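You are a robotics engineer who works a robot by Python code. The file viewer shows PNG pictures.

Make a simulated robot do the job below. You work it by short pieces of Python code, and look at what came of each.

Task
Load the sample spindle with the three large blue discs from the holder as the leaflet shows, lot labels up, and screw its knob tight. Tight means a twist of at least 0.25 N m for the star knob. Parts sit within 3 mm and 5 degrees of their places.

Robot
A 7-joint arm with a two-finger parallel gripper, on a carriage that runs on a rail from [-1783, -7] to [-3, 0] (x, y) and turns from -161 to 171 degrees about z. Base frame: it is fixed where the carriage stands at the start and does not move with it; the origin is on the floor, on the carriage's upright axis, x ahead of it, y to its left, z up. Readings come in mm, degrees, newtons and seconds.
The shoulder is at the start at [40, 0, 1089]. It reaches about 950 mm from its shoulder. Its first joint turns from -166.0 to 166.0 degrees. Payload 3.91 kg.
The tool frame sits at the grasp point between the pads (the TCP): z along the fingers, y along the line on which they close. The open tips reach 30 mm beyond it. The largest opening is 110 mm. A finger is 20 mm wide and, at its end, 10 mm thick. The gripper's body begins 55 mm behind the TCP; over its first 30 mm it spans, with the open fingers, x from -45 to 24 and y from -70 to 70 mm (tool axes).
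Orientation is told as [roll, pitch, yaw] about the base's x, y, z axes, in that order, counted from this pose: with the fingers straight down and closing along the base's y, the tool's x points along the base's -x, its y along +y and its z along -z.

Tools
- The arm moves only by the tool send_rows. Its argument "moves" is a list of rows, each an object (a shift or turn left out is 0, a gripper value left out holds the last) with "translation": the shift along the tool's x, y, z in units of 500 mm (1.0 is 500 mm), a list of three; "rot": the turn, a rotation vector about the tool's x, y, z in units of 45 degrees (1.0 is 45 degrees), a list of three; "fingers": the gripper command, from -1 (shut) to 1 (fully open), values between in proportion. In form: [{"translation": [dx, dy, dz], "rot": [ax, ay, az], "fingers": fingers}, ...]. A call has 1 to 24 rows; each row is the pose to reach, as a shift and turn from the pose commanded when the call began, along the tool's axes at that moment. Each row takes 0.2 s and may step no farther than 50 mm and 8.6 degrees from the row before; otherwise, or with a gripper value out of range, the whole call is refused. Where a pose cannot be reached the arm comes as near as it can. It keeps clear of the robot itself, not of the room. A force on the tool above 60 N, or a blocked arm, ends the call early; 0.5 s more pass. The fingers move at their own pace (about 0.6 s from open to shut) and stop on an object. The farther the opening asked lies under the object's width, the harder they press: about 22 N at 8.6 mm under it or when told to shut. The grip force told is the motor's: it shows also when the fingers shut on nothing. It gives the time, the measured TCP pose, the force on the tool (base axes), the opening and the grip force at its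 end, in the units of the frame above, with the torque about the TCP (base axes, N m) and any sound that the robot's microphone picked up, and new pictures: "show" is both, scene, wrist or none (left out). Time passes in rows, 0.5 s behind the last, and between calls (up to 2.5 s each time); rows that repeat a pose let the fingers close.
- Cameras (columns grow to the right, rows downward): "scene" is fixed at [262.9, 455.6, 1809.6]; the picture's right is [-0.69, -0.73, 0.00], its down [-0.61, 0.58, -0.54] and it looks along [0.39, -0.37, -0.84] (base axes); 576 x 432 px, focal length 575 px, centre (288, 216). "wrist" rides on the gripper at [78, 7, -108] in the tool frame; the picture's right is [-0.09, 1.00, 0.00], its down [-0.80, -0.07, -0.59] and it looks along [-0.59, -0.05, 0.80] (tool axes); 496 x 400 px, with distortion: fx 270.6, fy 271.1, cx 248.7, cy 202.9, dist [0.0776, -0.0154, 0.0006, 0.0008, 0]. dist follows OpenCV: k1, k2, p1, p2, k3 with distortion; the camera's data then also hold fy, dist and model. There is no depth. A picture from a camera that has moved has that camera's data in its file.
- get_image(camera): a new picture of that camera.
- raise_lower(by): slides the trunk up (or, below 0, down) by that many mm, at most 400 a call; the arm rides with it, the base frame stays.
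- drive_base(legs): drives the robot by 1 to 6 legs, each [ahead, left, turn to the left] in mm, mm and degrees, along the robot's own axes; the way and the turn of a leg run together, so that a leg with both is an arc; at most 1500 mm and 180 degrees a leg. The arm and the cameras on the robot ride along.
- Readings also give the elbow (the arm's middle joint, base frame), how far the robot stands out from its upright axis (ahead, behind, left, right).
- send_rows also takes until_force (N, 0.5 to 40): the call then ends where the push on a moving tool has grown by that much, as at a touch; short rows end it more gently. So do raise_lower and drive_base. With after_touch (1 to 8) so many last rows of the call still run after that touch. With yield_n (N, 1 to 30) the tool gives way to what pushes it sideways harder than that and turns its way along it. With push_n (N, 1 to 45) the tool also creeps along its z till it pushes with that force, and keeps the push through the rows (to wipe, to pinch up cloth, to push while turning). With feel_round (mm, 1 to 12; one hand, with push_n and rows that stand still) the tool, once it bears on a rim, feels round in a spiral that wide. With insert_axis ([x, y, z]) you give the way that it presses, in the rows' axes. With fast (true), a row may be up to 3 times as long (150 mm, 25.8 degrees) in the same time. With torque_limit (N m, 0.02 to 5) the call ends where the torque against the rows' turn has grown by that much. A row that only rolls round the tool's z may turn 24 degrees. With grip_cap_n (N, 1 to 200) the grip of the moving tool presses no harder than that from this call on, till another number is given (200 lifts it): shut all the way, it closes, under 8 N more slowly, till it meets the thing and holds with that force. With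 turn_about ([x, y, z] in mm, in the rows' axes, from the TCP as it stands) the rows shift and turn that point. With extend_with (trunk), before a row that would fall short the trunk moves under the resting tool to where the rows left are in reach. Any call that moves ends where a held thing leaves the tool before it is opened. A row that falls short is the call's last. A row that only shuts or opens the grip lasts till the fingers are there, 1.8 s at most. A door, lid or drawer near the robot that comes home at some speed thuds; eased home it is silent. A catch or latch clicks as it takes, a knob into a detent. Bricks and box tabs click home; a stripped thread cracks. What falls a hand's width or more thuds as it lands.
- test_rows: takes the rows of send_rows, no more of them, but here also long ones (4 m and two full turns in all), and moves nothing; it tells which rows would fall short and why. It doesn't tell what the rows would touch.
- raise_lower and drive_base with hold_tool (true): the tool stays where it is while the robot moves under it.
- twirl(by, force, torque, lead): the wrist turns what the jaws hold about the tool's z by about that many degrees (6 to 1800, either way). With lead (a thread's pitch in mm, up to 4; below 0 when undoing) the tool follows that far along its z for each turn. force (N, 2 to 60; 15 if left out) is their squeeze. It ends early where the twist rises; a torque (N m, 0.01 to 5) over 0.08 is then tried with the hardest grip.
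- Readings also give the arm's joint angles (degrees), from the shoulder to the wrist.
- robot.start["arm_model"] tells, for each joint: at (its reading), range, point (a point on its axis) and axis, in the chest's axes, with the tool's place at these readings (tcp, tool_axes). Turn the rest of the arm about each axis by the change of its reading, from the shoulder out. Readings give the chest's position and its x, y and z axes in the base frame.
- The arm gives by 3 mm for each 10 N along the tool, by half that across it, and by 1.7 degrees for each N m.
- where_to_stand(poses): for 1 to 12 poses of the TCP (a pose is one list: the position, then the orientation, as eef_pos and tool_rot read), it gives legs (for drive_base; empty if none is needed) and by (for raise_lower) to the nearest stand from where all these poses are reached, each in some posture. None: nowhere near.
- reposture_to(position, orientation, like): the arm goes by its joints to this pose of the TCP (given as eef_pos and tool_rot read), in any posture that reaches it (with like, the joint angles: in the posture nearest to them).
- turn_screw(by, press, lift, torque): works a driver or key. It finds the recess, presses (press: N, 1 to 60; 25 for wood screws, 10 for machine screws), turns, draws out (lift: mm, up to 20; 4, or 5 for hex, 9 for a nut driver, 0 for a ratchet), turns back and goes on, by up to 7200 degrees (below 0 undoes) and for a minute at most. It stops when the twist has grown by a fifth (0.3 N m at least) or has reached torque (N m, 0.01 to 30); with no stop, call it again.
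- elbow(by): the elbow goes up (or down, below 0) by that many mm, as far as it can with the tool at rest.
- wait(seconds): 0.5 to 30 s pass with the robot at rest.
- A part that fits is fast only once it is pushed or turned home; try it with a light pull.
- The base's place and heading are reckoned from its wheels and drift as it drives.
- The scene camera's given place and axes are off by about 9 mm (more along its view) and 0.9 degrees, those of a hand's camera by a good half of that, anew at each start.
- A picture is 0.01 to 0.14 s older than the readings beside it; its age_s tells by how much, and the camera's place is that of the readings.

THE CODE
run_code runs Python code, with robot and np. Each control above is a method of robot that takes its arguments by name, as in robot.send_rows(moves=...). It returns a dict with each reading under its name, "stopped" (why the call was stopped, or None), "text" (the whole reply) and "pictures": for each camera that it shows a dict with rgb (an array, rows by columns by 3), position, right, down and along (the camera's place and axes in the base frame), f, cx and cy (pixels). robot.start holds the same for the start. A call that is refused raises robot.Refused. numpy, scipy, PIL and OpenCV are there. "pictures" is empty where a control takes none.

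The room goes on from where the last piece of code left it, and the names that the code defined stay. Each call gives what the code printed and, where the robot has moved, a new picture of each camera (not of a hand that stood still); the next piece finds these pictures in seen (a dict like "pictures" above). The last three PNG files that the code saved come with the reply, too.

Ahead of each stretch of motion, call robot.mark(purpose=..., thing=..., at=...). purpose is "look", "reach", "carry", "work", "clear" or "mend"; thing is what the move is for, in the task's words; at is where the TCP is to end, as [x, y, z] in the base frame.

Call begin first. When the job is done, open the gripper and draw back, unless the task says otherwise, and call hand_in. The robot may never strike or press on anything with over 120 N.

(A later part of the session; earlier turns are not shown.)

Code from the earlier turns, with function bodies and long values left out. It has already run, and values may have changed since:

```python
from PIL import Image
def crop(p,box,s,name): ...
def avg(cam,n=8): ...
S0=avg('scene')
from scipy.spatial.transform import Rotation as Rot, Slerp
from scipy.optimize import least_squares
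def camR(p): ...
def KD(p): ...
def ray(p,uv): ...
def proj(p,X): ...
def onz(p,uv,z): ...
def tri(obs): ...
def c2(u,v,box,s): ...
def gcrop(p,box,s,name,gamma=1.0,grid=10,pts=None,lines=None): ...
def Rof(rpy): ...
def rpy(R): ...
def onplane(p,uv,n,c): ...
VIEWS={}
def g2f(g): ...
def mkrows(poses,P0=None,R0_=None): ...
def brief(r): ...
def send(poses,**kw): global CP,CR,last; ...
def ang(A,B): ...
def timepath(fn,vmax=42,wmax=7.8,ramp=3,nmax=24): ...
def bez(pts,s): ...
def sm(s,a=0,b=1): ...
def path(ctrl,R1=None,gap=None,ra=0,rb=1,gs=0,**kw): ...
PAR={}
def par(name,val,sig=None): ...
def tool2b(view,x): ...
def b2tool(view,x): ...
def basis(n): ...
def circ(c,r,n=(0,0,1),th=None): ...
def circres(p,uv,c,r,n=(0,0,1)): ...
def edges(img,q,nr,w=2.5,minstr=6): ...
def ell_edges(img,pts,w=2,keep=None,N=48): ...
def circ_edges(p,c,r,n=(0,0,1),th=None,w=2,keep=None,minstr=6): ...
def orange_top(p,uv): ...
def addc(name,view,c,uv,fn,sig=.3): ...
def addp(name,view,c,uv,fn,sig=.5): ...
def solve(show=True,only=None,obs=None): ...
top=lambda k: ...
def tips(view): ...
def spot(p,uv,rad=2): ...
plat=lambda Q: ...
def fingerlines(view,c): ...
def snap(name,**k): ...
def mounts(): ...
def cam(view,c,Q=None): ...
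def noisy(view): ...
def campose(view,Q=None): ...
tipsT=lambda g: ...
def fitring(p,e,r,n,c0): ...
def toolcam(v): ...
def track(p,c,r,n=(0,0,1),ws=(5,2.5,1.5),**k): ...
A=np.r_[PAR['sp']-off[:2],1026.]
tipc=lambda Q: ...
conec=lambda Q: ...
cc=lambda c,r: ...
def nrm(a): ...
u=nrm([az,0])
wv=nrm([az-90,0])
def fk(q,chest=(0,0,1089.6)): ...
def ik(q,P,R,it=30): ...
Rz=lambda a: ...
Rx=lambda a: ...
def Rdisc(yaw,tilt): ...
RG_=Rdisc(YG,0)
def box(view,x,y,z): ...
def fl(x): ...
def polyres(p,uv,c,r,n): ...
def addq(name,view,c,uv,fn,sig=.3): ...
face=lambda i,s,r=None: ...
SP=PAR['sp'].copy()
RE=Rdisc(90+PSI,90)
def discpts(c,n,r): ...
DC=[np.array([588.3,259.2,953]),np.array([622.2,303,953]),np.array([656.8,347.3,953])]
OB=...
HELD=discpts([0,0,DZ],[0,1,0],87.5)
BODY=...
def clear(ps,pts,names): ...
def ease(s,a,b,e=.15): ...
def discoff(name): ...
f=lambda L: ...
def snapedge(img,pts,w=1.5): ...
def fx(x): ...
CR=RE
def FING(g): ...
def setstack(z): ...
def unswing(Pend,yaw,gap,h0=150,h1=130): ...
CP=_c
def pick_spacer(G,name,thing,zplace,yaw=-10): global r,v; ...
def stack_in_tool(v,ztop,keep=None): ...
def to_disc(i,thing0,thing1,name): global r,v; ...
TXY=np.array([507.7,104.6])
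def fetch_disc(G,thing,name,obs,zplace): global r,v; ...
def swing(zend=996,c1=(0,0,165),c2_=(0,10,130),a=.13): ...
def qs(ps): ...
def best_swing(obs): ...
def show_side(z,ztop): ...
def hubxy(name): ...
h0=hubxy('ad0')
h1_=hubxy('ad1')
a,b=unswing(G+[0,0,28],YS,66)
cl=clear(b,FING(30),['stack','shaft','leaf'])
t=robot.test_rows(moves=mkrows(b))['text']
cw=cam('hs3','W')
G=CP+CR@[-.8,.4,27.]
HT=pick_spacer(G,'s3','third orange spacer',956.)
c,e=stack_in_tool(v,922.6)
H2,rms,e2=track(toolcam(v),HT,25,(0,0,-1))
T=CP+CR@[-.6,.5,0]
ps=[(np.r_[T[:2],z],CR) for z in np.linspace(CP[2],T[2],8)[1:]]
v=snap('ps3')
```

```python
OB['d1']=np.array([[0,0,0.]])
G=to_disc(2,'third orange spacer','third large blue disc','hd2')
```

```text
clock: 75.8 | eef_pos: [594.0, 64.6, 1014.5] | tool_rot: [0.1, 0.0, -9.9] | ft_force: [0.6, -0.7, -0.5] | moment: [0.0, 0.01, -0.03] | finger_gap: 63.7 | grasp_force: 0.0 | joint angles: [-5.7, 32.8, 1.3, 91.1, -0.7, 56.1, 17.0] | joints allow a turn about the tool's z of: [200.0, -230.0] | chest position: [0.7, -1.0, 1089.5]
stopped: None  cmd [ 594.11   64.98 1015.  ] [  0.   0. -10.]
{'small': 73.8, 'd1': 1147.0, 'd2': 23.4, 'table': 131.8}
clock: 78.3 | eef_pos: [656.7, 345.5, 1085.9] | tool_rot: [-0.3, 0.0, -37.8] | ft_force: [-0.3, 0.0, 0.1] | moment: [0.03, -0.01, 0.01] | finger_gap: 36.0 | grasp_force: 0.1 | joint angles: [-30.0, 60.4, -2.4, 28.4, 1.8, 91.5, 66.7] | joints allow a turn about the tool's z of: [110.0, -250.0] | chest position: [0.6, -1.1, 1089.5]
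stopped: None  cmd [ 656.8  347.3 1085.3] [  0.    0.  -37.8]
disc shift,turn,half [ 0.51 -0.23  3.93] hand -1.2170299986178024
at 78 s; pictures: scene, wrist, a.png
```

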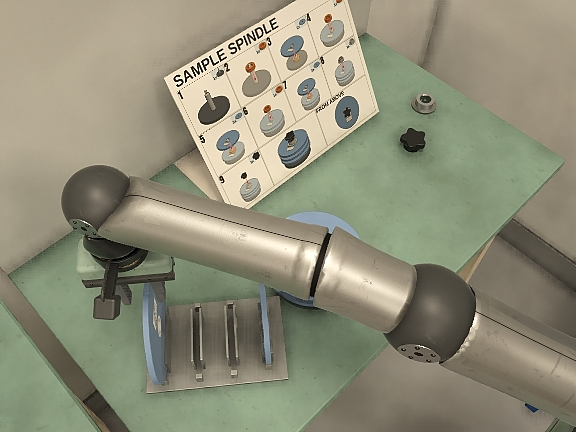

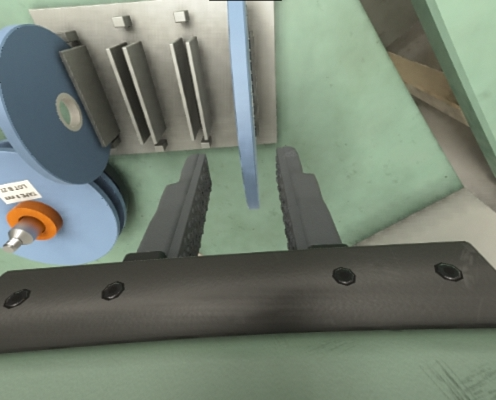

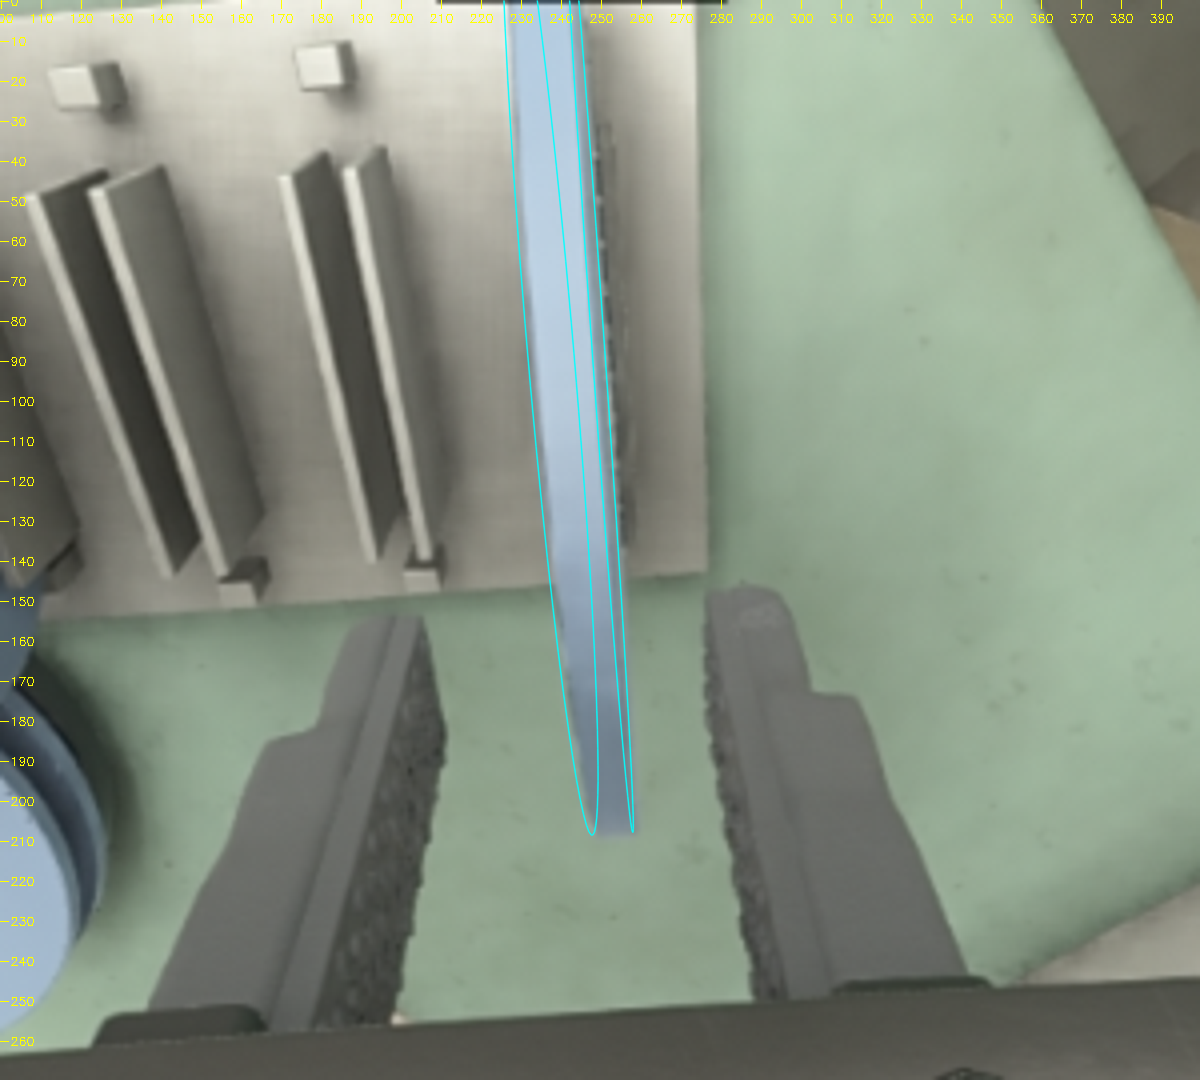

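```python
print(tri([(cam('hd1','W'),(185.5,43.8)),(cam('hd2','W'),(123.5,47.5))]),tri([(cam('hd1','W'),(191.7,141)),(cam('hd2','W'),(141.7,143.5))]))
G2=G+1.0*u
seq=[(G2,RG_)]+[(G2+[0,0,h],RG_) for h in(20,40,55,60,65,70)]
print(robot.test_rows(moves=mkrows(seq))['text']);print(qs(seq).round(0))
```

```text
(array([559.26, 292.43, 910.73]), [np.float64(0.23169851408907088), np.float64(0.2316985140889645)]) (array([619.95, 227.03, 909.54]), [np.float64(0.19391270561154195), np.float64(0.19391270561164498)])
every row is in reach
[[-30.  60.  -2.  36.   2.  84.  67.]
 [-30.  60.  -2.  32.   2.  88.  67.]
 [-30.  61.  -2.  27.   2.  92.  67.]
 [-30.  63.  -2.  21.   2.  96.  67.]
 [-30.  64.  -2.  17.   2.  98.  67.]
 [-30.  68.  -2.   9.   2. 103.  67.]
 [-30.  68.  -2.   9.   2. 104.  67.]]
at 78 s; pictures: scene, wrist
```

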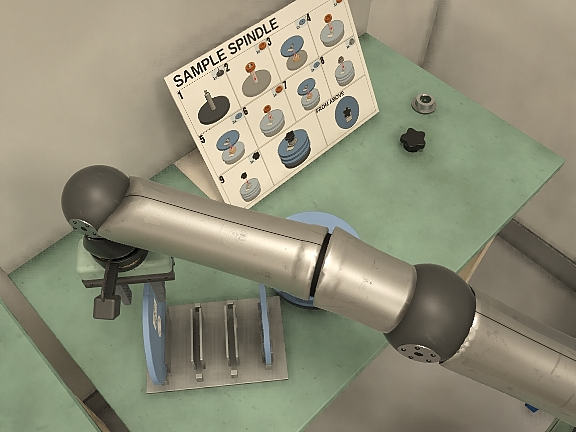

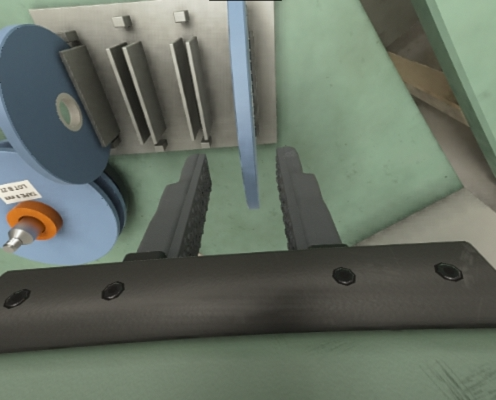

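```python
G=G2
r=send(path([G],RG_,vmax=20,ramp=1)+[(G,RG_,0)]);v=snap('gd2')
assert 5<r['finger_gap']<11 and r['grasp_force']>15 and not r['stopped']
robot.mark(purpose='carry',thing='third large blue disc',at=fl([*TXY,944.]))
r=send(path([G+[0,0,45],G+[0,0,68]+35*RG_[:,0]],RG_,vmax=25,ramp=2));v=snap('ld2')
OB['slots']=np.array([DC[i]*[1,1,0]+[0,0,910.5]+s*7*u+t*wv for i in range(3) for s in(1,-1) for t in np.linspace(-50,50,15)])
def best_swing(obs):
    for k in(90,110,130,150,170,190,210):
        ps=swing(c1=(-k*.7,-k*.7,150),c2_=(-10,10,132),a=.2)
        q=qs(ps);q6=q[:,5].max();cl=clear(ps,HELD,obs);print(k,len(ps),round(q6),q[:,3].min().round(),cl)
        if q6<107 and min(cl.values())>20 and len(ps)<=24 and robot.test_rows(moves=mkrows(ps))['text'].startswith('every'): return ps
ps=best_swing(['small','slots','shaft','leaf'])
```

```text
clock: 79.8 | eef_pos: [659.0, 346.1, 1046.0] | tool_rot: [0.0, -0.1, -37.8] | ft_force: [-0.5, -0.3, -0.2] | moment: [0.02, 0.01, 0.01] | finger_gap: 8.8 | grasp_force: 22.1 | joint angles: [-30.1, 59.2, -2.3, 36.9, 2.0, 83.8, 66.5] | joints allow a turn about the tool's z of: [110.0, -250.0] | chest position: [0.9, -0.9, 1089.5]
stopped: None  cmd [ 657.42  348.09 1047.3 ] [  0.    0.  -37.8]
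clock: 81.5 | eef_pos: [631.0, 368.9, 1115.6] | tool_rot: [0.1, -0.1, -37.8] | ft_force: [0.2, 0.0, -2.3] | moment: [0.01, 0.0, -0.01] | finger_gap: 8.9 | grasp_force: 22.1 | joint angles: [-32.7, 56.4, -2.3, 31.6, 1.9, 91.9, 69.2] | joints allow a turn about the tool's z of: [110.0, -250.0] | chest position: [0.9, -1.0, 1089.5]
stopped: None  cmd [ 629.76  369.54 1115.3 ] [  0.    0.  -37.8]
90 22 112 32.0 {'small': 35.9, 'slots': 27.7, 'shaft': 22.5, 'leaf': 149.1, 'table': 80.2}
110 22 109 35.0 {'small': 33.6, 'slots': 27.4, 'shaft': 22.5, 'leaf': 149.1, 'table': 80.0}
130 22 107 36.0 {'small': 31.6, 'slots': 27.2, 'shaft': 22.5, 'leaf': 149.1, 'table': 79.8}
150 23 106 36.0 {'small': 29.4, 'slots': 26.8, 'shaft': 22.5, 'leaf': 149.1, 'table': 79.4}
at 81 s; pictures: scene, wrist
```

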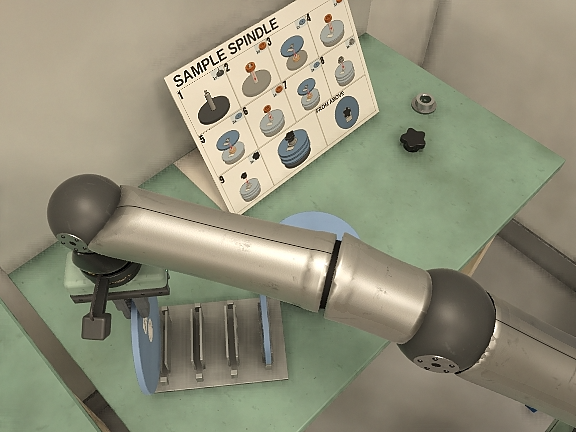

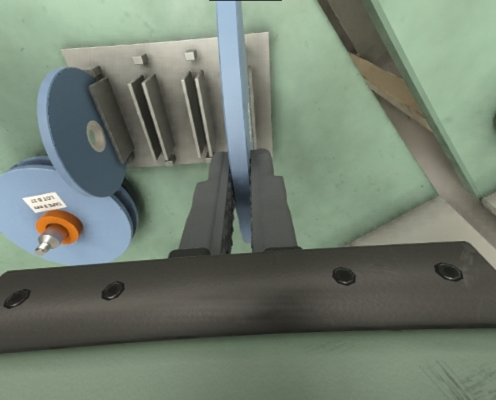

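```python
r=send(ps);v=snap('ad2');h2_=hubxy('ad2');print(h0,h1_,h2_);show_side(996,925.3)
Image.fromarray(np.hstack([gcrop(VIEWS[k]['S'],(296,212,346,272),12,None) for k in('ad1','ad2')])).save('a.png')
```

```text
clock: 86.7 | eef_pos: [506.6, 104.4, 996.0] | tool_rot: [-89.9, -0.2, 64.9] | ft_force: [-0.4, 0.4, -2.5] | moment: [0.1, 0.16, 0.02] | finger_gap: 8.9 | grasp_force: 22.2 | joint angles: [-50.2, 42.5, -17.1, 135.2, -117.5, 78.0, 92.2] | joints allow a turn about the tool's z of: [90.0, -350.0] | chest position: [0.9, -0.9, 1089.5]
stopped: None  cmd [507.27 104.27 996.  ] [-90.   0.  65.]
ad2 [592.56  62.41  16.37] [507.27 104.27 996.  ]
[593.58  63.18] [593.03  64.16] [592.56  62.41]
at 87 s; pictures: scene, wrist, b.png, a.png
```

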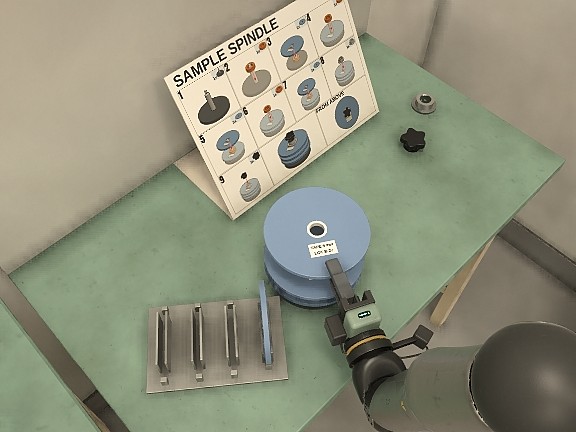

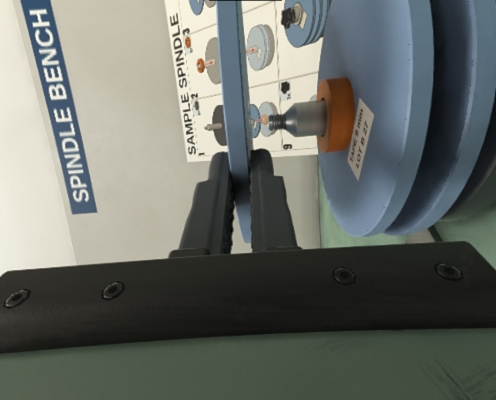

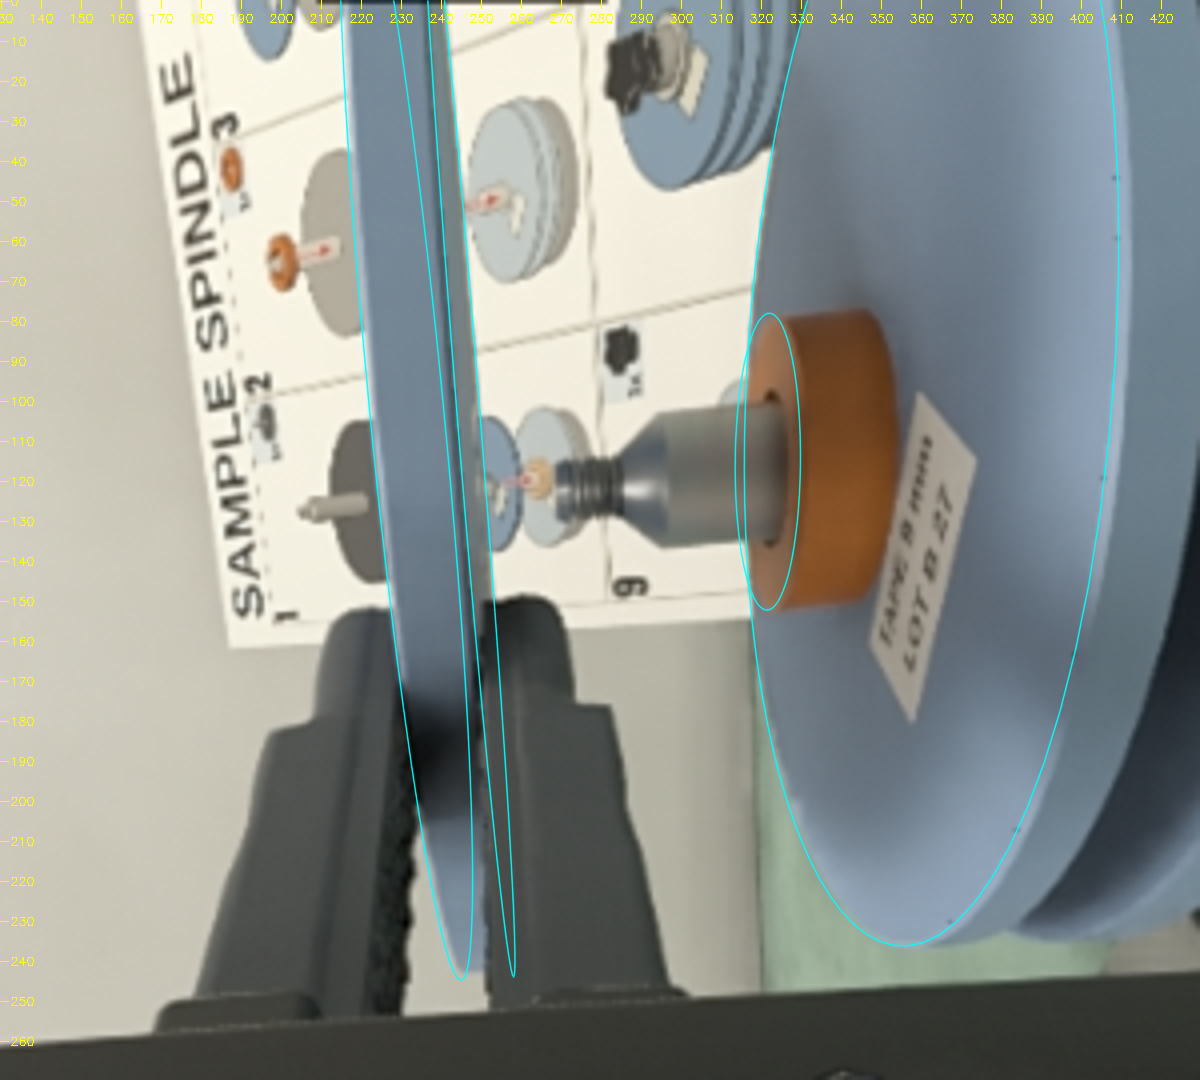

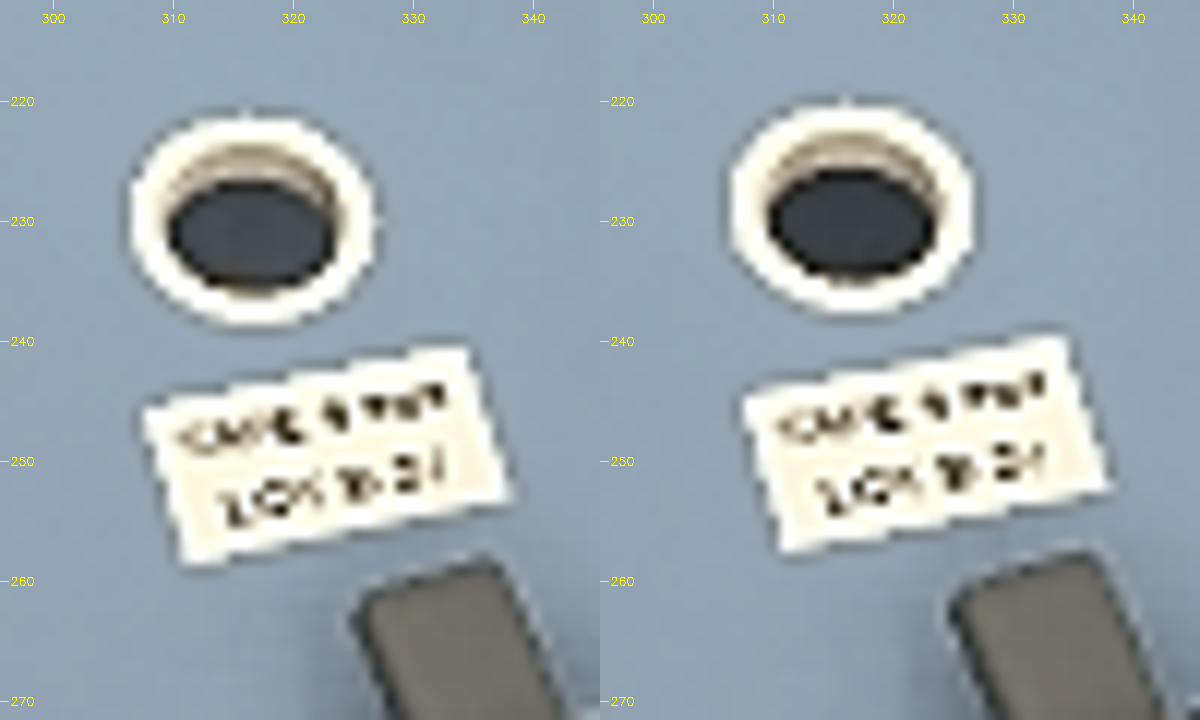

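```python
T=np.array([508.0,105.0,943.8])
ps=[(np.r_[T[:2],z],RE) for z in np.linspace(CP[2],T[2],7)[1:]]
r=send(ps,until_force=9);v=snap('pd2');show_side(CP[2],925.1)
```

```text
clock: 89.3 | eef_pos: [507.8, 105.2, 944.5] | tool_rot: [-89.9, 0.1, 64.9] | ft_force: [-0.6, 0.8, -2.1] | moment: [0.1, 0.16, 0.03] | finger_gap: 8.9 | grasp_force: 21.8 | joint angles: [-49.0, 51.7, -15.2, 131.9, -116.5, 80.4, 97.6] | joints allow a turn about the tool's z of: [80.0, -360.0] | chest position: [0.8, -1.0, 1089.5]
stopped: None  cmd [508.  105.  943.8] [-90.   0.  65.]
at 89 s; pictures: scene, wrist, b.png
```

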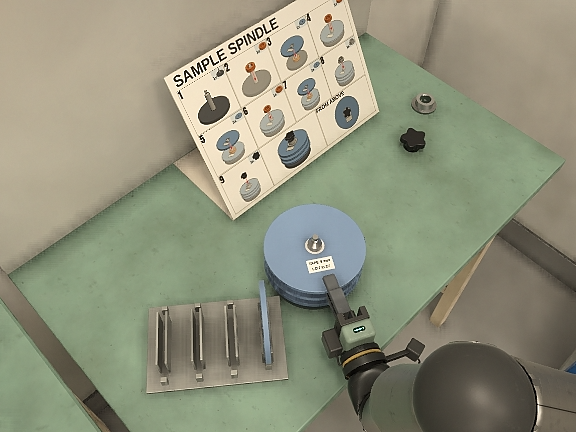

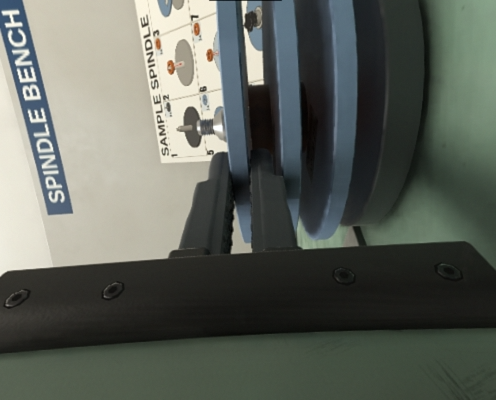

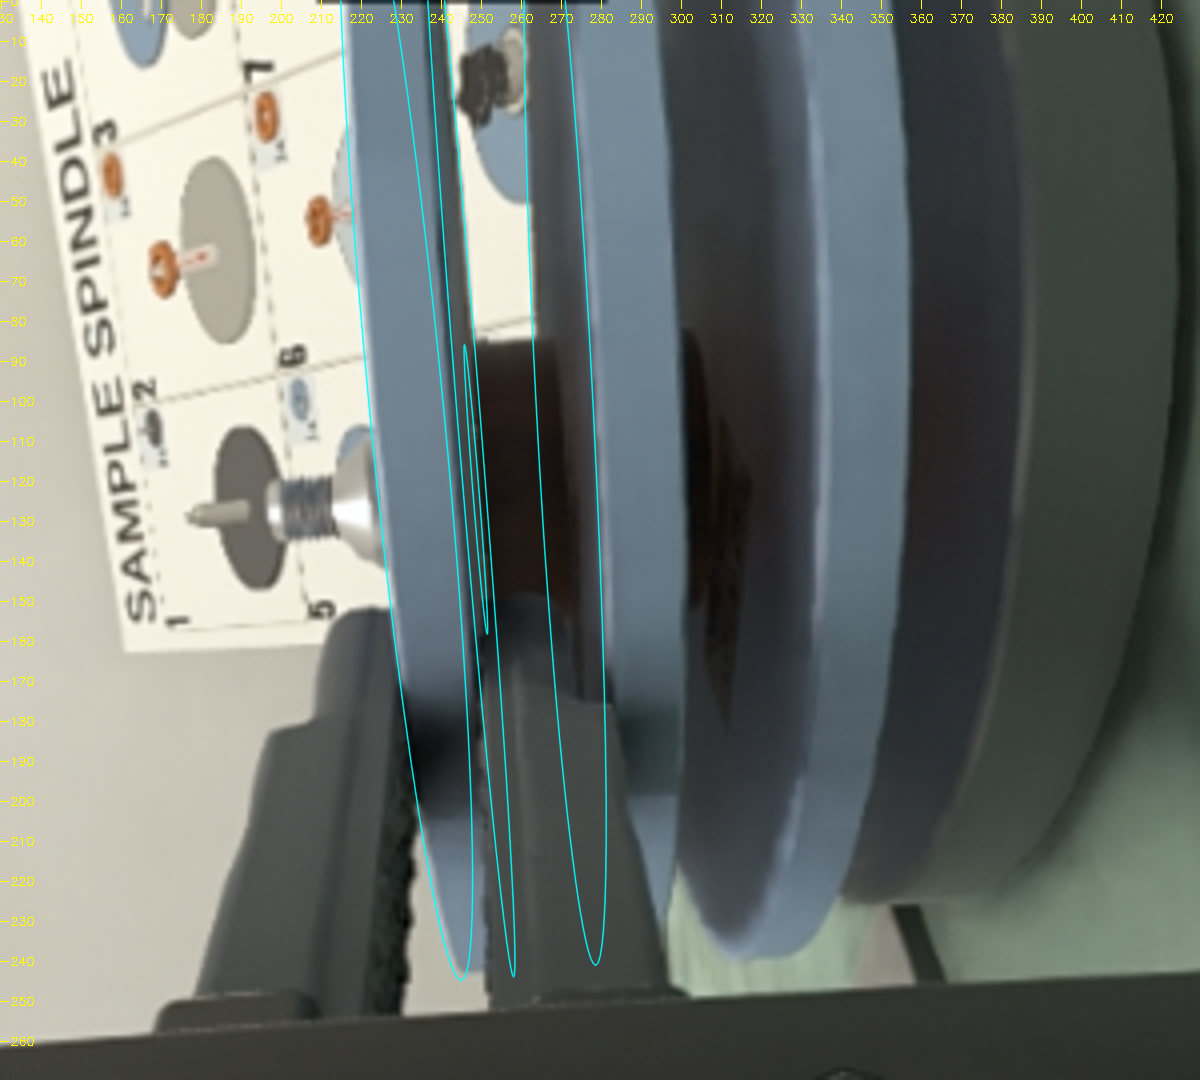

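```python
P0=CP.copy();a=[(P0-k*RE[:,2],RE) for k in(8,21,36)]
robot.mark(purpose='clear',thing='third large blue disc',at=fl(a[-1][0]))
r=send([(CP.copy(),RE,13)]+a);v=snap('wd2')
im=gcrop(VIEWS['pd0']['W'],(250,0,320,55),14,None,1,grid=0)
Image.fromarray(np.rot90(im,-1)).save('a.png')
Image.fromarray(np.hstack([gcrop(S0,(405,85,445,125),20,None,.8),gcrop(S0,(325,35,365,75),20,None,1)])).save('b.png')
CO=np.array([713.4,-409.,877.5]);RC=Rof([0,-20,-28])
def unswing2(Pend,R1,gap,h0=170,h1=140):
    B=CP.copy();rv=Rot.from_matrix(RE.T@R1).as_rotvec()
    def fn(s):
        k=ease(s,.04,.93,.15)
        return (bez([B,B-28*RE[:,2]+[0,0,h0*.4],B+[-10,-60,h0],Pend+[-90,70,h1],Pend],s),RE@Rot.from_rotvec(rv*k).as_matrix(),gap if s>.35 else None)
    return timepath(fn,vmax=46,wmax=8,ramp=2)
HC=CO+[0,0,22]-30*RC[:,2]
b=unswing2(HC,RC,62);setstack(949)
print(len(b),clear(b,FING(20),['stack','shaft','leaf']),clear(b,BODY,['stack','shaft','leaf']))
print(robot.test_rows(moves=mkrows(b))['text']);print(np.c_[[p[0] for p in b],qs(b)].round(0))
```

```text
clock: 90.8 | eef_pos: [475.4, 119.1, 944.7] | tool_rot: [-89.9, 0.1, 64.9] | ft_force: [-0.2, 0.0, 0.1] | moment: [-0.02, 0.01, -0.01] | finger_gap: 13.0 | grasp_force: 0.1 | joint angles: [-51.9, 51.1, -12.5, 134.6, -111.9, 82.8, 98.2] | joints allow a turn about the tool's z of: [80.0, -280.0] | chest position: [0.9, -1.0, 1089.5]
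stopped: None  cmd [475.37 120.21 943.8 ] [-90.   0.  65.]
20 {'stack': 14.6, 'shaft': 91.9, 'leaf': 90.1, 'table': 38.6} {'stack': 89.7, 'shaft': 124.9, 'leaf': 100.4, 'table': 35.9}
every row is in reach
[[ 471.  121.  958.  -53.   48.  -13.  136. -112.   83.   97.]
 [ 467.  116.  981.  -52.   43.  -12.  138. -110.   80.   96.]
 [ 467.  106.  998.  -50.   37.  -11.  138. -107.   76.   95.]
 [ 469.   92. 1012.  -48.   32.  -11.  138. -105.   71.   94.]
 [ 474.   73. 1024.  -45.   27.  -11.  138. -103.   66.   94.]
 [ 481.   50. 1035.  -42.   22.  -12.  138. -101.   60.   92.]
 [ 490.   22. 1044.  -38.   19.  -14.  137.  -99.   54.   91.]
 [ 501.  -11. 1051.  -33.   16.  -16.  135.  -97.   46.   88.]
 [ 515.  -47. 1055.  -28.   15.  -19.  132.  -94.   38.   85.]
 [ 531.  -87. 1055.  -23.   15.  -21.  128.  -87.   30.   78.]
 [ 547. -128. 1053.  -16.   17.  -22.  123.  -75.   23.   66.]
 [ 565. -168. 1049.   -5.   20.  -17.  116.  -57.   20.   48.]
 [ 583. -207. 1041.   10.   23.   -7.  109.  -41.   21.   32.]
 [ 601. -246. 1031.   21.   28.    2.  101.  -29.   25.   21.]
 [ 620. -283. 1018.   30.   34.    8.   92.  -22.   30.   14.]
 [ 640. -319. 1002.   35.   41.   12.   81.  -17.   36.    9.]
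 [ 661. -352.  983.   37.   49.   13.   71.  -15.   42.    7.]
 [ 682. -382.  958.   38.   57.   14.   60.  -14.   45.    4.]
 [ 697. -398.  939.   37.   62.   14.   52.  -14.   48.    3.]
 [ 704. -404.  928.   37.   65.   14.   47.  -14.   49.    2.]]
at 91 s; pictures: scene, wrist, a.png, b.png
```

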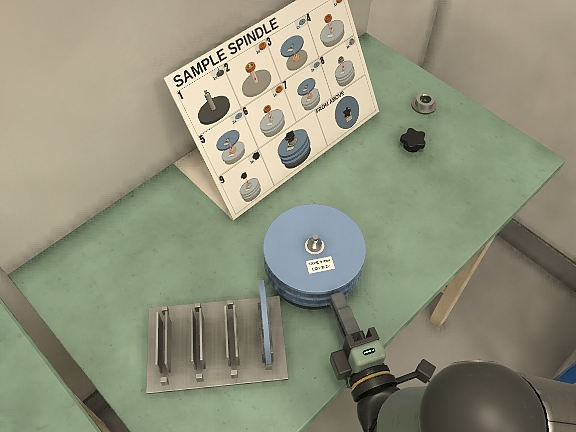

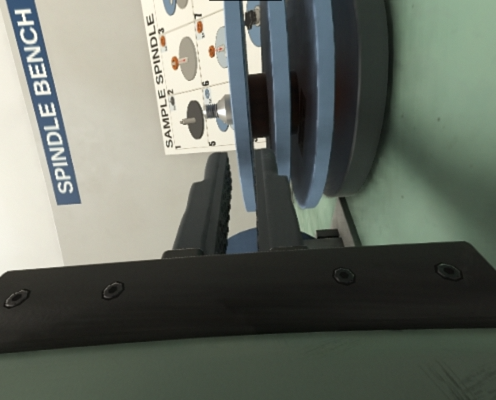

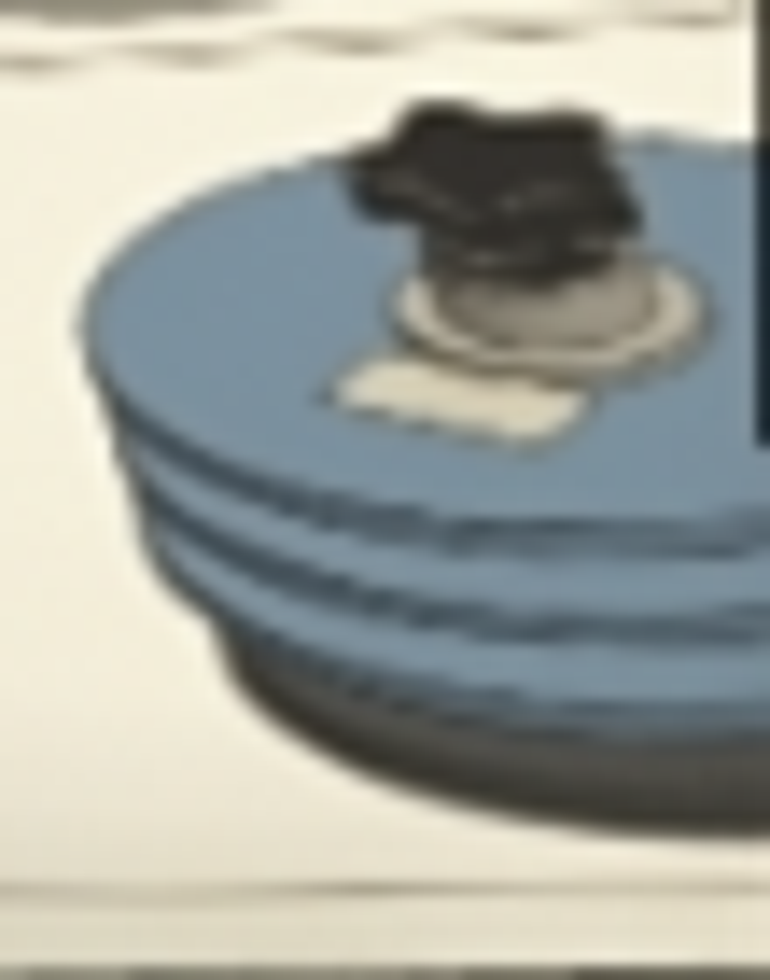

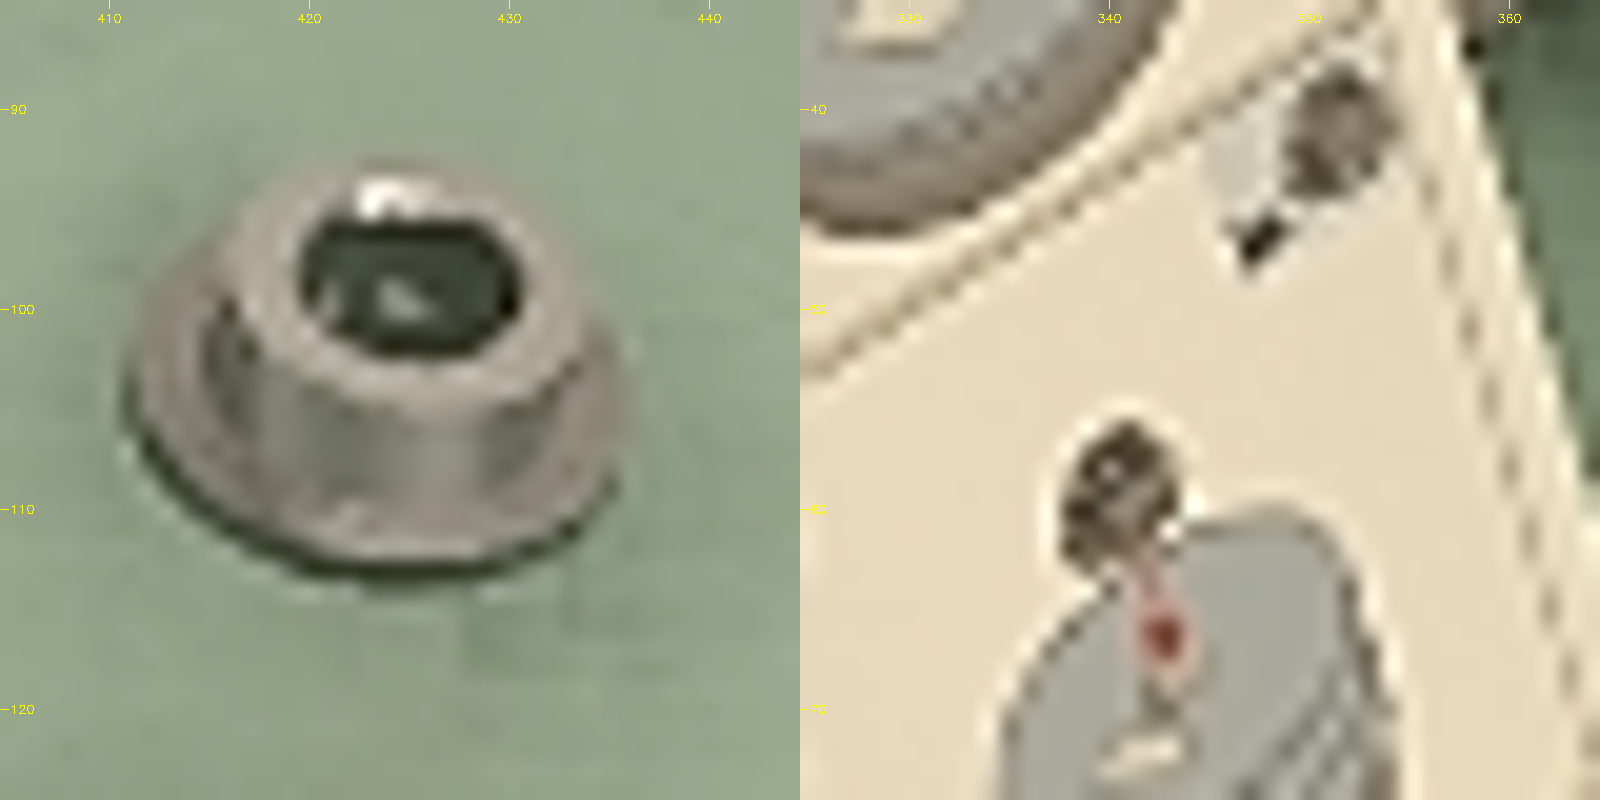

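```python
robot.mark(purpose='reach',thing='metal collar',at=fl(CO+[0,0,-10]-30*RC[:,2]))
r=send(b);v=snap('hc');cw=cam('hc','W')
gcrop(v['W'],(170,60,320,200),8,'a.png',.8,lines=[proj(cw,circ(CO,20)),proj(cw,circ([*CO[:2],857.5],27))]);
```

```text
clock: 95.3 | eef_pos: [704.3, -404.0, 926.6] | tool_rot: [0.1, -20.1, -28.3] | ft_force: [0.2, -0.2, -0.4] | moment: [0.0, 0.02, 0.01] | finger_gap: 61.8 | grasp_force: 0.0 | joint angles: [36.8, 65.1, 13.1, 47.4, -13.4, 48.5, 2.1] | joints allow a turn about the tool's z of: [190.0, -190.0] | chest position: [0.6, -0.9, 1089.5]
stopped: None  cmd [ 704.34 -404.18  927.69] [ -0. -20. -28.]
at 95 s; pictures: scene, wrist, a.png
```

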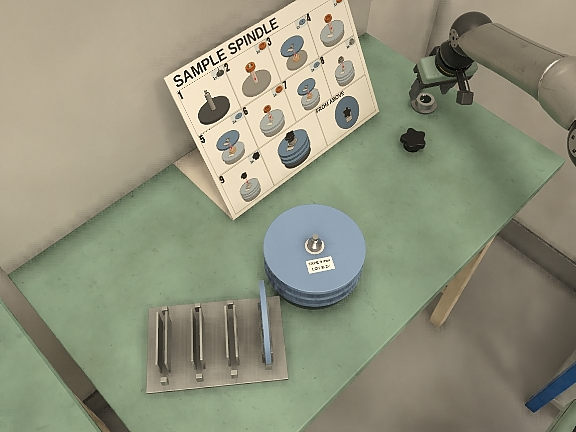

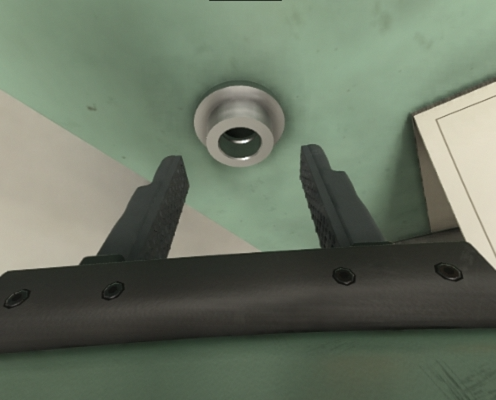

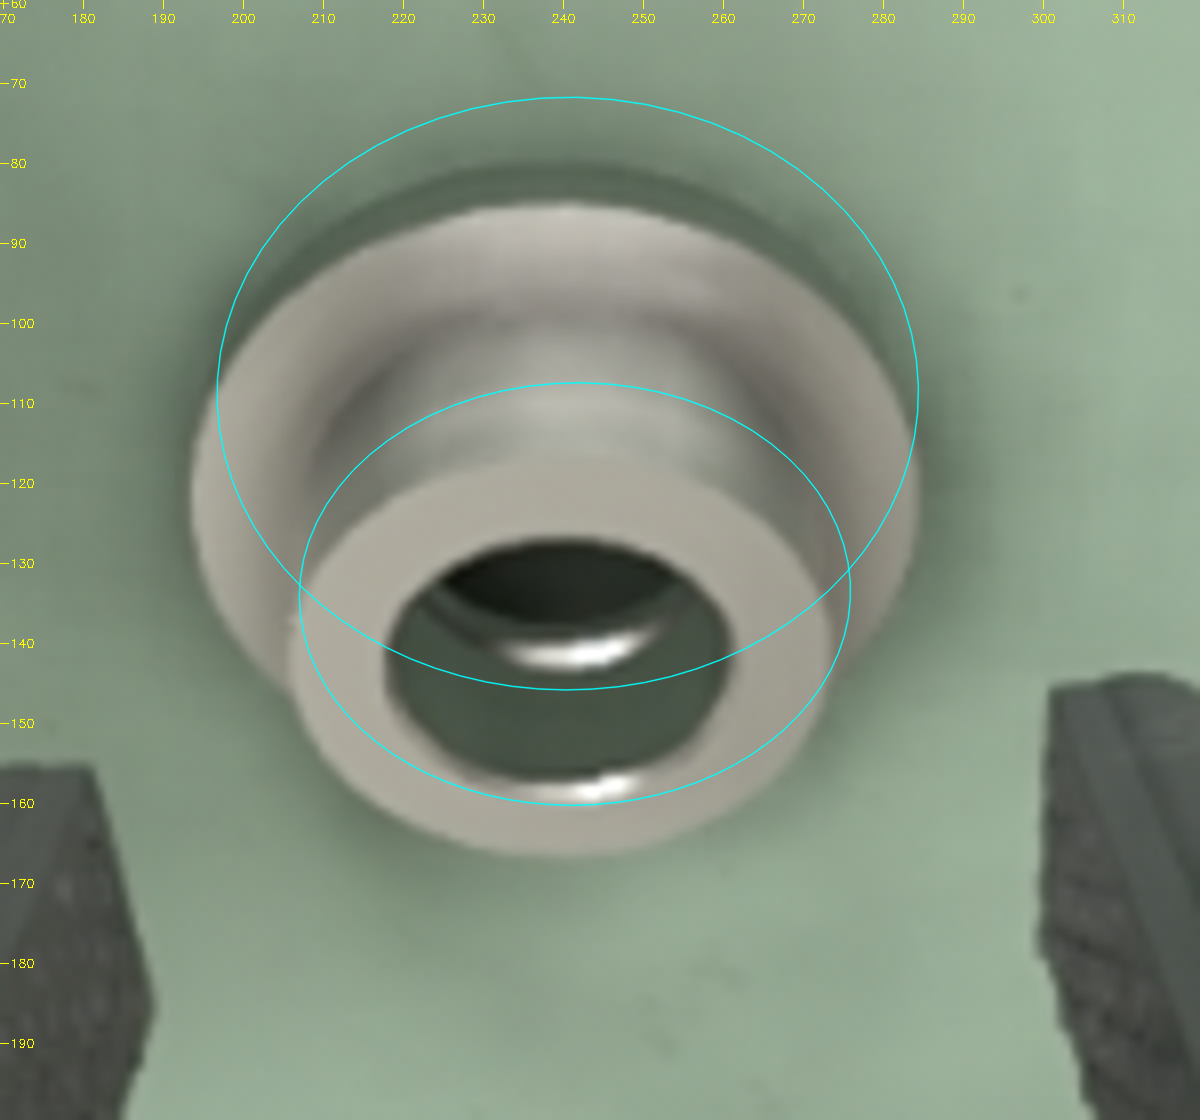

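```python
im=v['W']['f32'];f=lambda L:np.array([c2(*p,(170,60),8) for p in L])
eF=ell_edges(im,f([(192,500),(260,330),(400,237),(560,202),(720,240),(860,345),(919,490),(880,620),(235,635)]),1.5,keep=lambda a,b:b<140)
eT=ell_edges(im,f([(290,670),(340,785),(450,842),(560,857),(680,840),(780,775),(830,660),(760,520),(370,515)]),1.5,keep=lambda a,b:b>150 or (120<b<134))
eB=f([(560,162),(430,182),(690,183),(310,245),(800,248)])
eH=f([(385,660),(734,660),(560,537),(450,565),(670,565)])
cs=cam('start','S')
sT=[(425.5,104.8),(416,98),(434,99),(424.5,92.3),(419,102.8),(431.5,103)];sF=[(411.3,103.5),(436,105),(424,112.4),(416,110),(432,110.5)]
def fx(x):
    c=x[:2];z0,hf,h,rf,rh,ri=x[2:8];sh=x[8:10]
    return np.r_[circres(cw,eF,[*c,z0+hf],rf)/.5,circres(cw,eT,[*c,z0+h],rh)/.5,circres(cw,eB,[*c,z0],rf)/.5,circres(cw,eH,[*c,z0+h],ri)/.5,circres(cs,sT,[*(c+sh),z0+h],rh)/.4,circres(cs,sF,[*(c+sh),z0+hf],rf)/.4,(z0-857.5)/1.2,sh/2.5]
s=least_squares(fx,[716,-411,857.5,4,21,27,20,13,0,0],loss='soft_l1');print(s.x,np.sqrt(np.diag(np.linalg.inv(s.jac.T@s.jac))),np.sqrt(np.mean(s.fun**2)))
print(campose('hc')[0],CP);COL=s.x
```

```text
[ 717.28 -412.98  858.18    4.61   19.78   28.18   20.13   13.16   -2.04    1.9 ] [0.96 0.63 1.35 0.3  0.34 0.29 0.21 0.2  0.54 0.85] 0.3799973310422831
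[ 704.57 -404.48  927.99] [ 704.34 -404.18  927.69]
at 95 s; pictures: none, as the robot has not moved
```

```python
dC=nrm([-28,0]);G=np.array([717.1,-412.7,896.2])-7*dC
r=send(path([G+[0,0,18],G],RC,vmax=18,ramp=1)+[(G,RC,0)]);v=snap('gc')
assert 36<r['finger_gap']<41.5 and r['grasp_force']>15
nT=RC.T@[0,0,1]
HT,rms,e=track(toolcam(v),RC.T@(7*dC+[0,0,862.6-896.2]),28.15,nT,keep=lambda a,b:b<150);print(HT,RC@HT,rms)
R1=Rof([0,-20,0]);A=np.r_[SP+[.5,.2]-(R1@HT)[:2],1026.]
robot.mark(purpose='carry',thing='metal collar',at=fl([A[0],A[1],983.7]))
ps=path([CP+[-10,5,130],A+[20,-130,35],A],R1);print(len(ps),clear(ps,BODY,['leaf','stack']),clear(ps,discpts(HT,nT,28),['stack','shaft']))
assert robot.test_rows(moves=mkrows(ps))['text'].startswith('every')
r=send(ps);v=snap('ac')
H2,rms,e2=track(toolcam(v),HT,28.15,nT,keep=lambda a,b:b<150);print(H2,rms)
c,e=stack_in_tool(v,945.5,keep=lambda a,b:b<150)
gcrop(v['W'],(100,0,390,260),4.5,'a.png',1,pts=np.r_[e,e2]);
```

```text
clock: 97.0 | eef_pos: [710.2, -410.3, 895.9] | tool_rot: [0.2, -20.2, -28.2] | ft_force: [0.9, -0.1, -0.3] | moment: [-0.03, -0.01, 0.02] | finger_gap: 53.4 | grasp_force: 22.1 | joint angles: [36.3, 69.6, 12.8, 43.2, -13.4, 48.0, 1.5] | joints allow a turn about the tool's z of: [190.0, -190.0] | chest position: [0.8, -1.0, 1089.5]
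stopped: None  cmd [ 710.92 -409.41  896.2 ] [  0. -20. -28.]
Traceback (most recent call last):
  File "code50", line 4, in <module>
    assert 36<r['finger_gap']<41.5 and r['grasp_force']>15
           ^^^^^^^^^^^^^^^^^^^^^^^^^^^^^^^^^^^^^^^^^^^^^^^
AssertionError
at 97 s; pictures: scene, wrist
```

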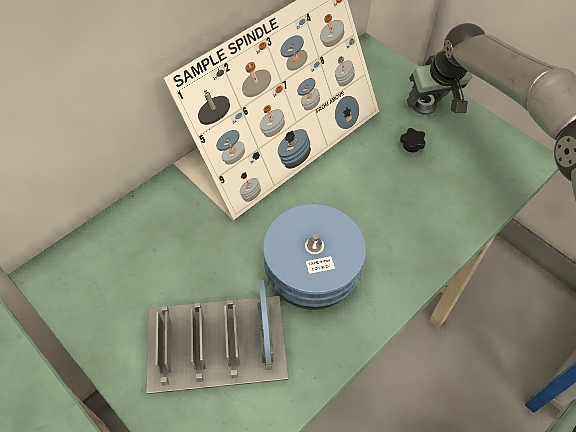

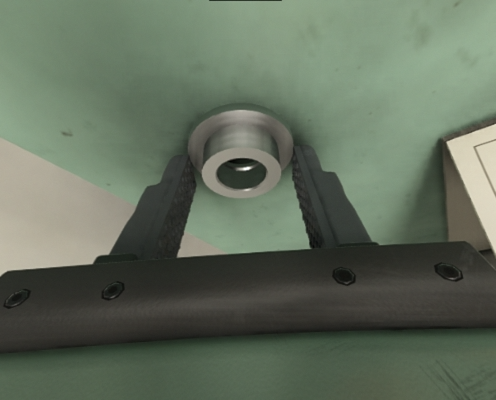

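```python
tc=toolcam(v);nT=RC.T@[0,0,1]
im=v['W']['f32']
eF2=ell_edges(im,[(188,151),(294,148),(241,108.5),(205,121),(277,120),(197,171),(284,168)],3,keep=lambda a,b:b<145 or 160<b<170)
eT2=ell_edges(im,[(201,173),(281,171),(241,198),(213,191),(270,190),(241,146)],2.5,keep=lambda a,b:b>176 or 150<b<162)
t0=toolcam(VIEWS['hc']);dT=RC.T@(CP-VIEWS['hc']['C'][0])
print('moved',campose('gc')[0]-campose('hc')[0],CP-VIEWS['hc']['C'][0])
def fx(x):
    c=x[:3];h,rf,rh=x[3:6];c0=c+dT+x[6:9]
    return np.r_[circres(tc,eF2,c,rf,nT)/.4,circres(tc,eT2,c+h*nT,rh,nT)/.4,circres(t0,eF,c0,rf,nT)/.4,circres(t0,eT,c0+h*nT,rh,nT)/.4,x[6:9]/[.6,1.5,.6]]
s=least_squares(fx,[*(RC.T@(7*dC+[0,0,-31])),15,28,20,0,0,0],loss='soft_l1');print(s.x,np.sqrt(np.diag(np.linalg.inv(s.jac.T@s.jac))),np.sqrt(np.mean(s.fun**2)))
o=RC@s.x[:3];print('flange top centre: ahead',o@dC,'z',o[2])
for rf in(27,27.5,28): 
    c,_=fitring(tc,eF2,rf,nT,s.x[:3]);o=RC@c;print(rf,o@dC,c[1],o[2])
gcrop(v['W'],(165,90,320,215),8,'a.png',.8,pts=np.r_[eF2,eT2]);
```

```text
moved [  6.06  -6.06 -30.96] [  6.58  -5.23 -31.49]
[ 5.03 -0.43 35.21 15.22 28.41 20.26 -0.3   0.35  0.02] [1.36 0.19 2.82 0.33 0.58 0.41 0.15 0.07 0.6 ] 0.38640646341343354
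flange top centre: ahead 7.315981846136624 z -34.8039310522433
27 1.8835209076110164 0.043048224508938894 -29.51082485252264
27.5 3.784618798573356 -0.1139841914732405 -31.350628799974302
28 5.685716907418359 -0.27101674651515967 -33.190433073272736
at 97 s; pictures: a.png
```

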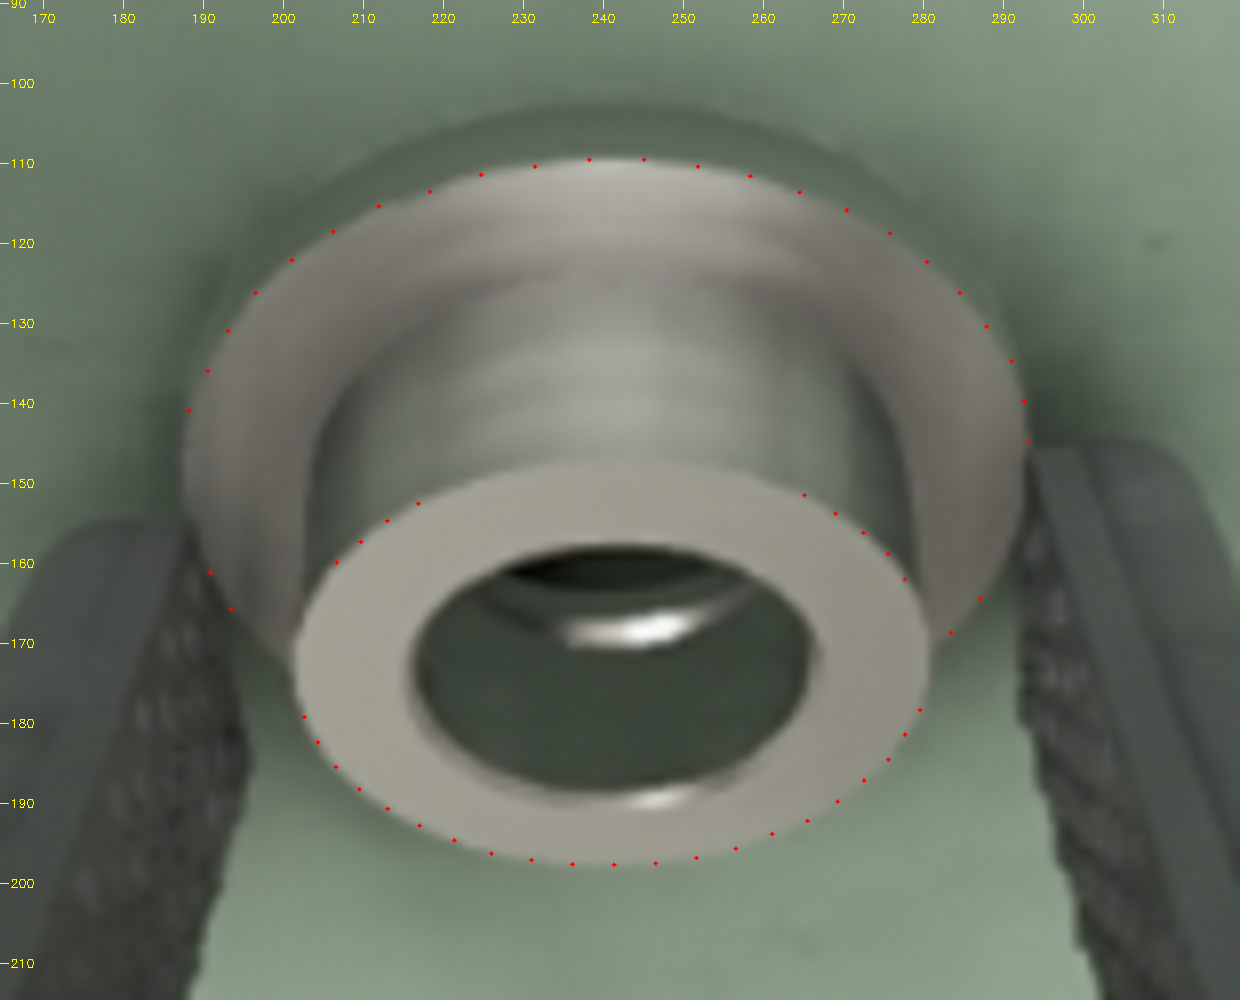

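```python
G=CP+[0,0,4]-2.5*dC
robot.mark(purpose='mend',thing='metal collar',at=fl(G))
r=send([(CP.copy(),RC,60),(G,RC),(G,RC),(G,RC,0)]);v=snap('gc2')
gcrop(v['W'],(165,90,320,215),8,'a.png',.8);
```

```text
clock: 98.9 | eef_pos: [709.4, -407.9, 899.7] | tool_rot: [0.1, -20.1, -28.3] | ft_force: [0.0, -0.3, 0.3] | mean force: [-0.01, 0.05, -0.1] | moment: [0.04, -0.01, -0.04] | finger_gap: 38.1 | grasp_force: 21.9 | joint angles: [36.5, 68.5, 12.8, 44.8, -13.3, 47.5, 1.7] | joints allow a turn about the tool's z of: [190.0, -190.0] | chest position: [0.8, -1.0, 1089.5]
stopped: None  cmd [ 708.71 -408.24  900.2 ] [  0. -20. -28.]
at 99 s; pictures: scene, wrist, a.png
```

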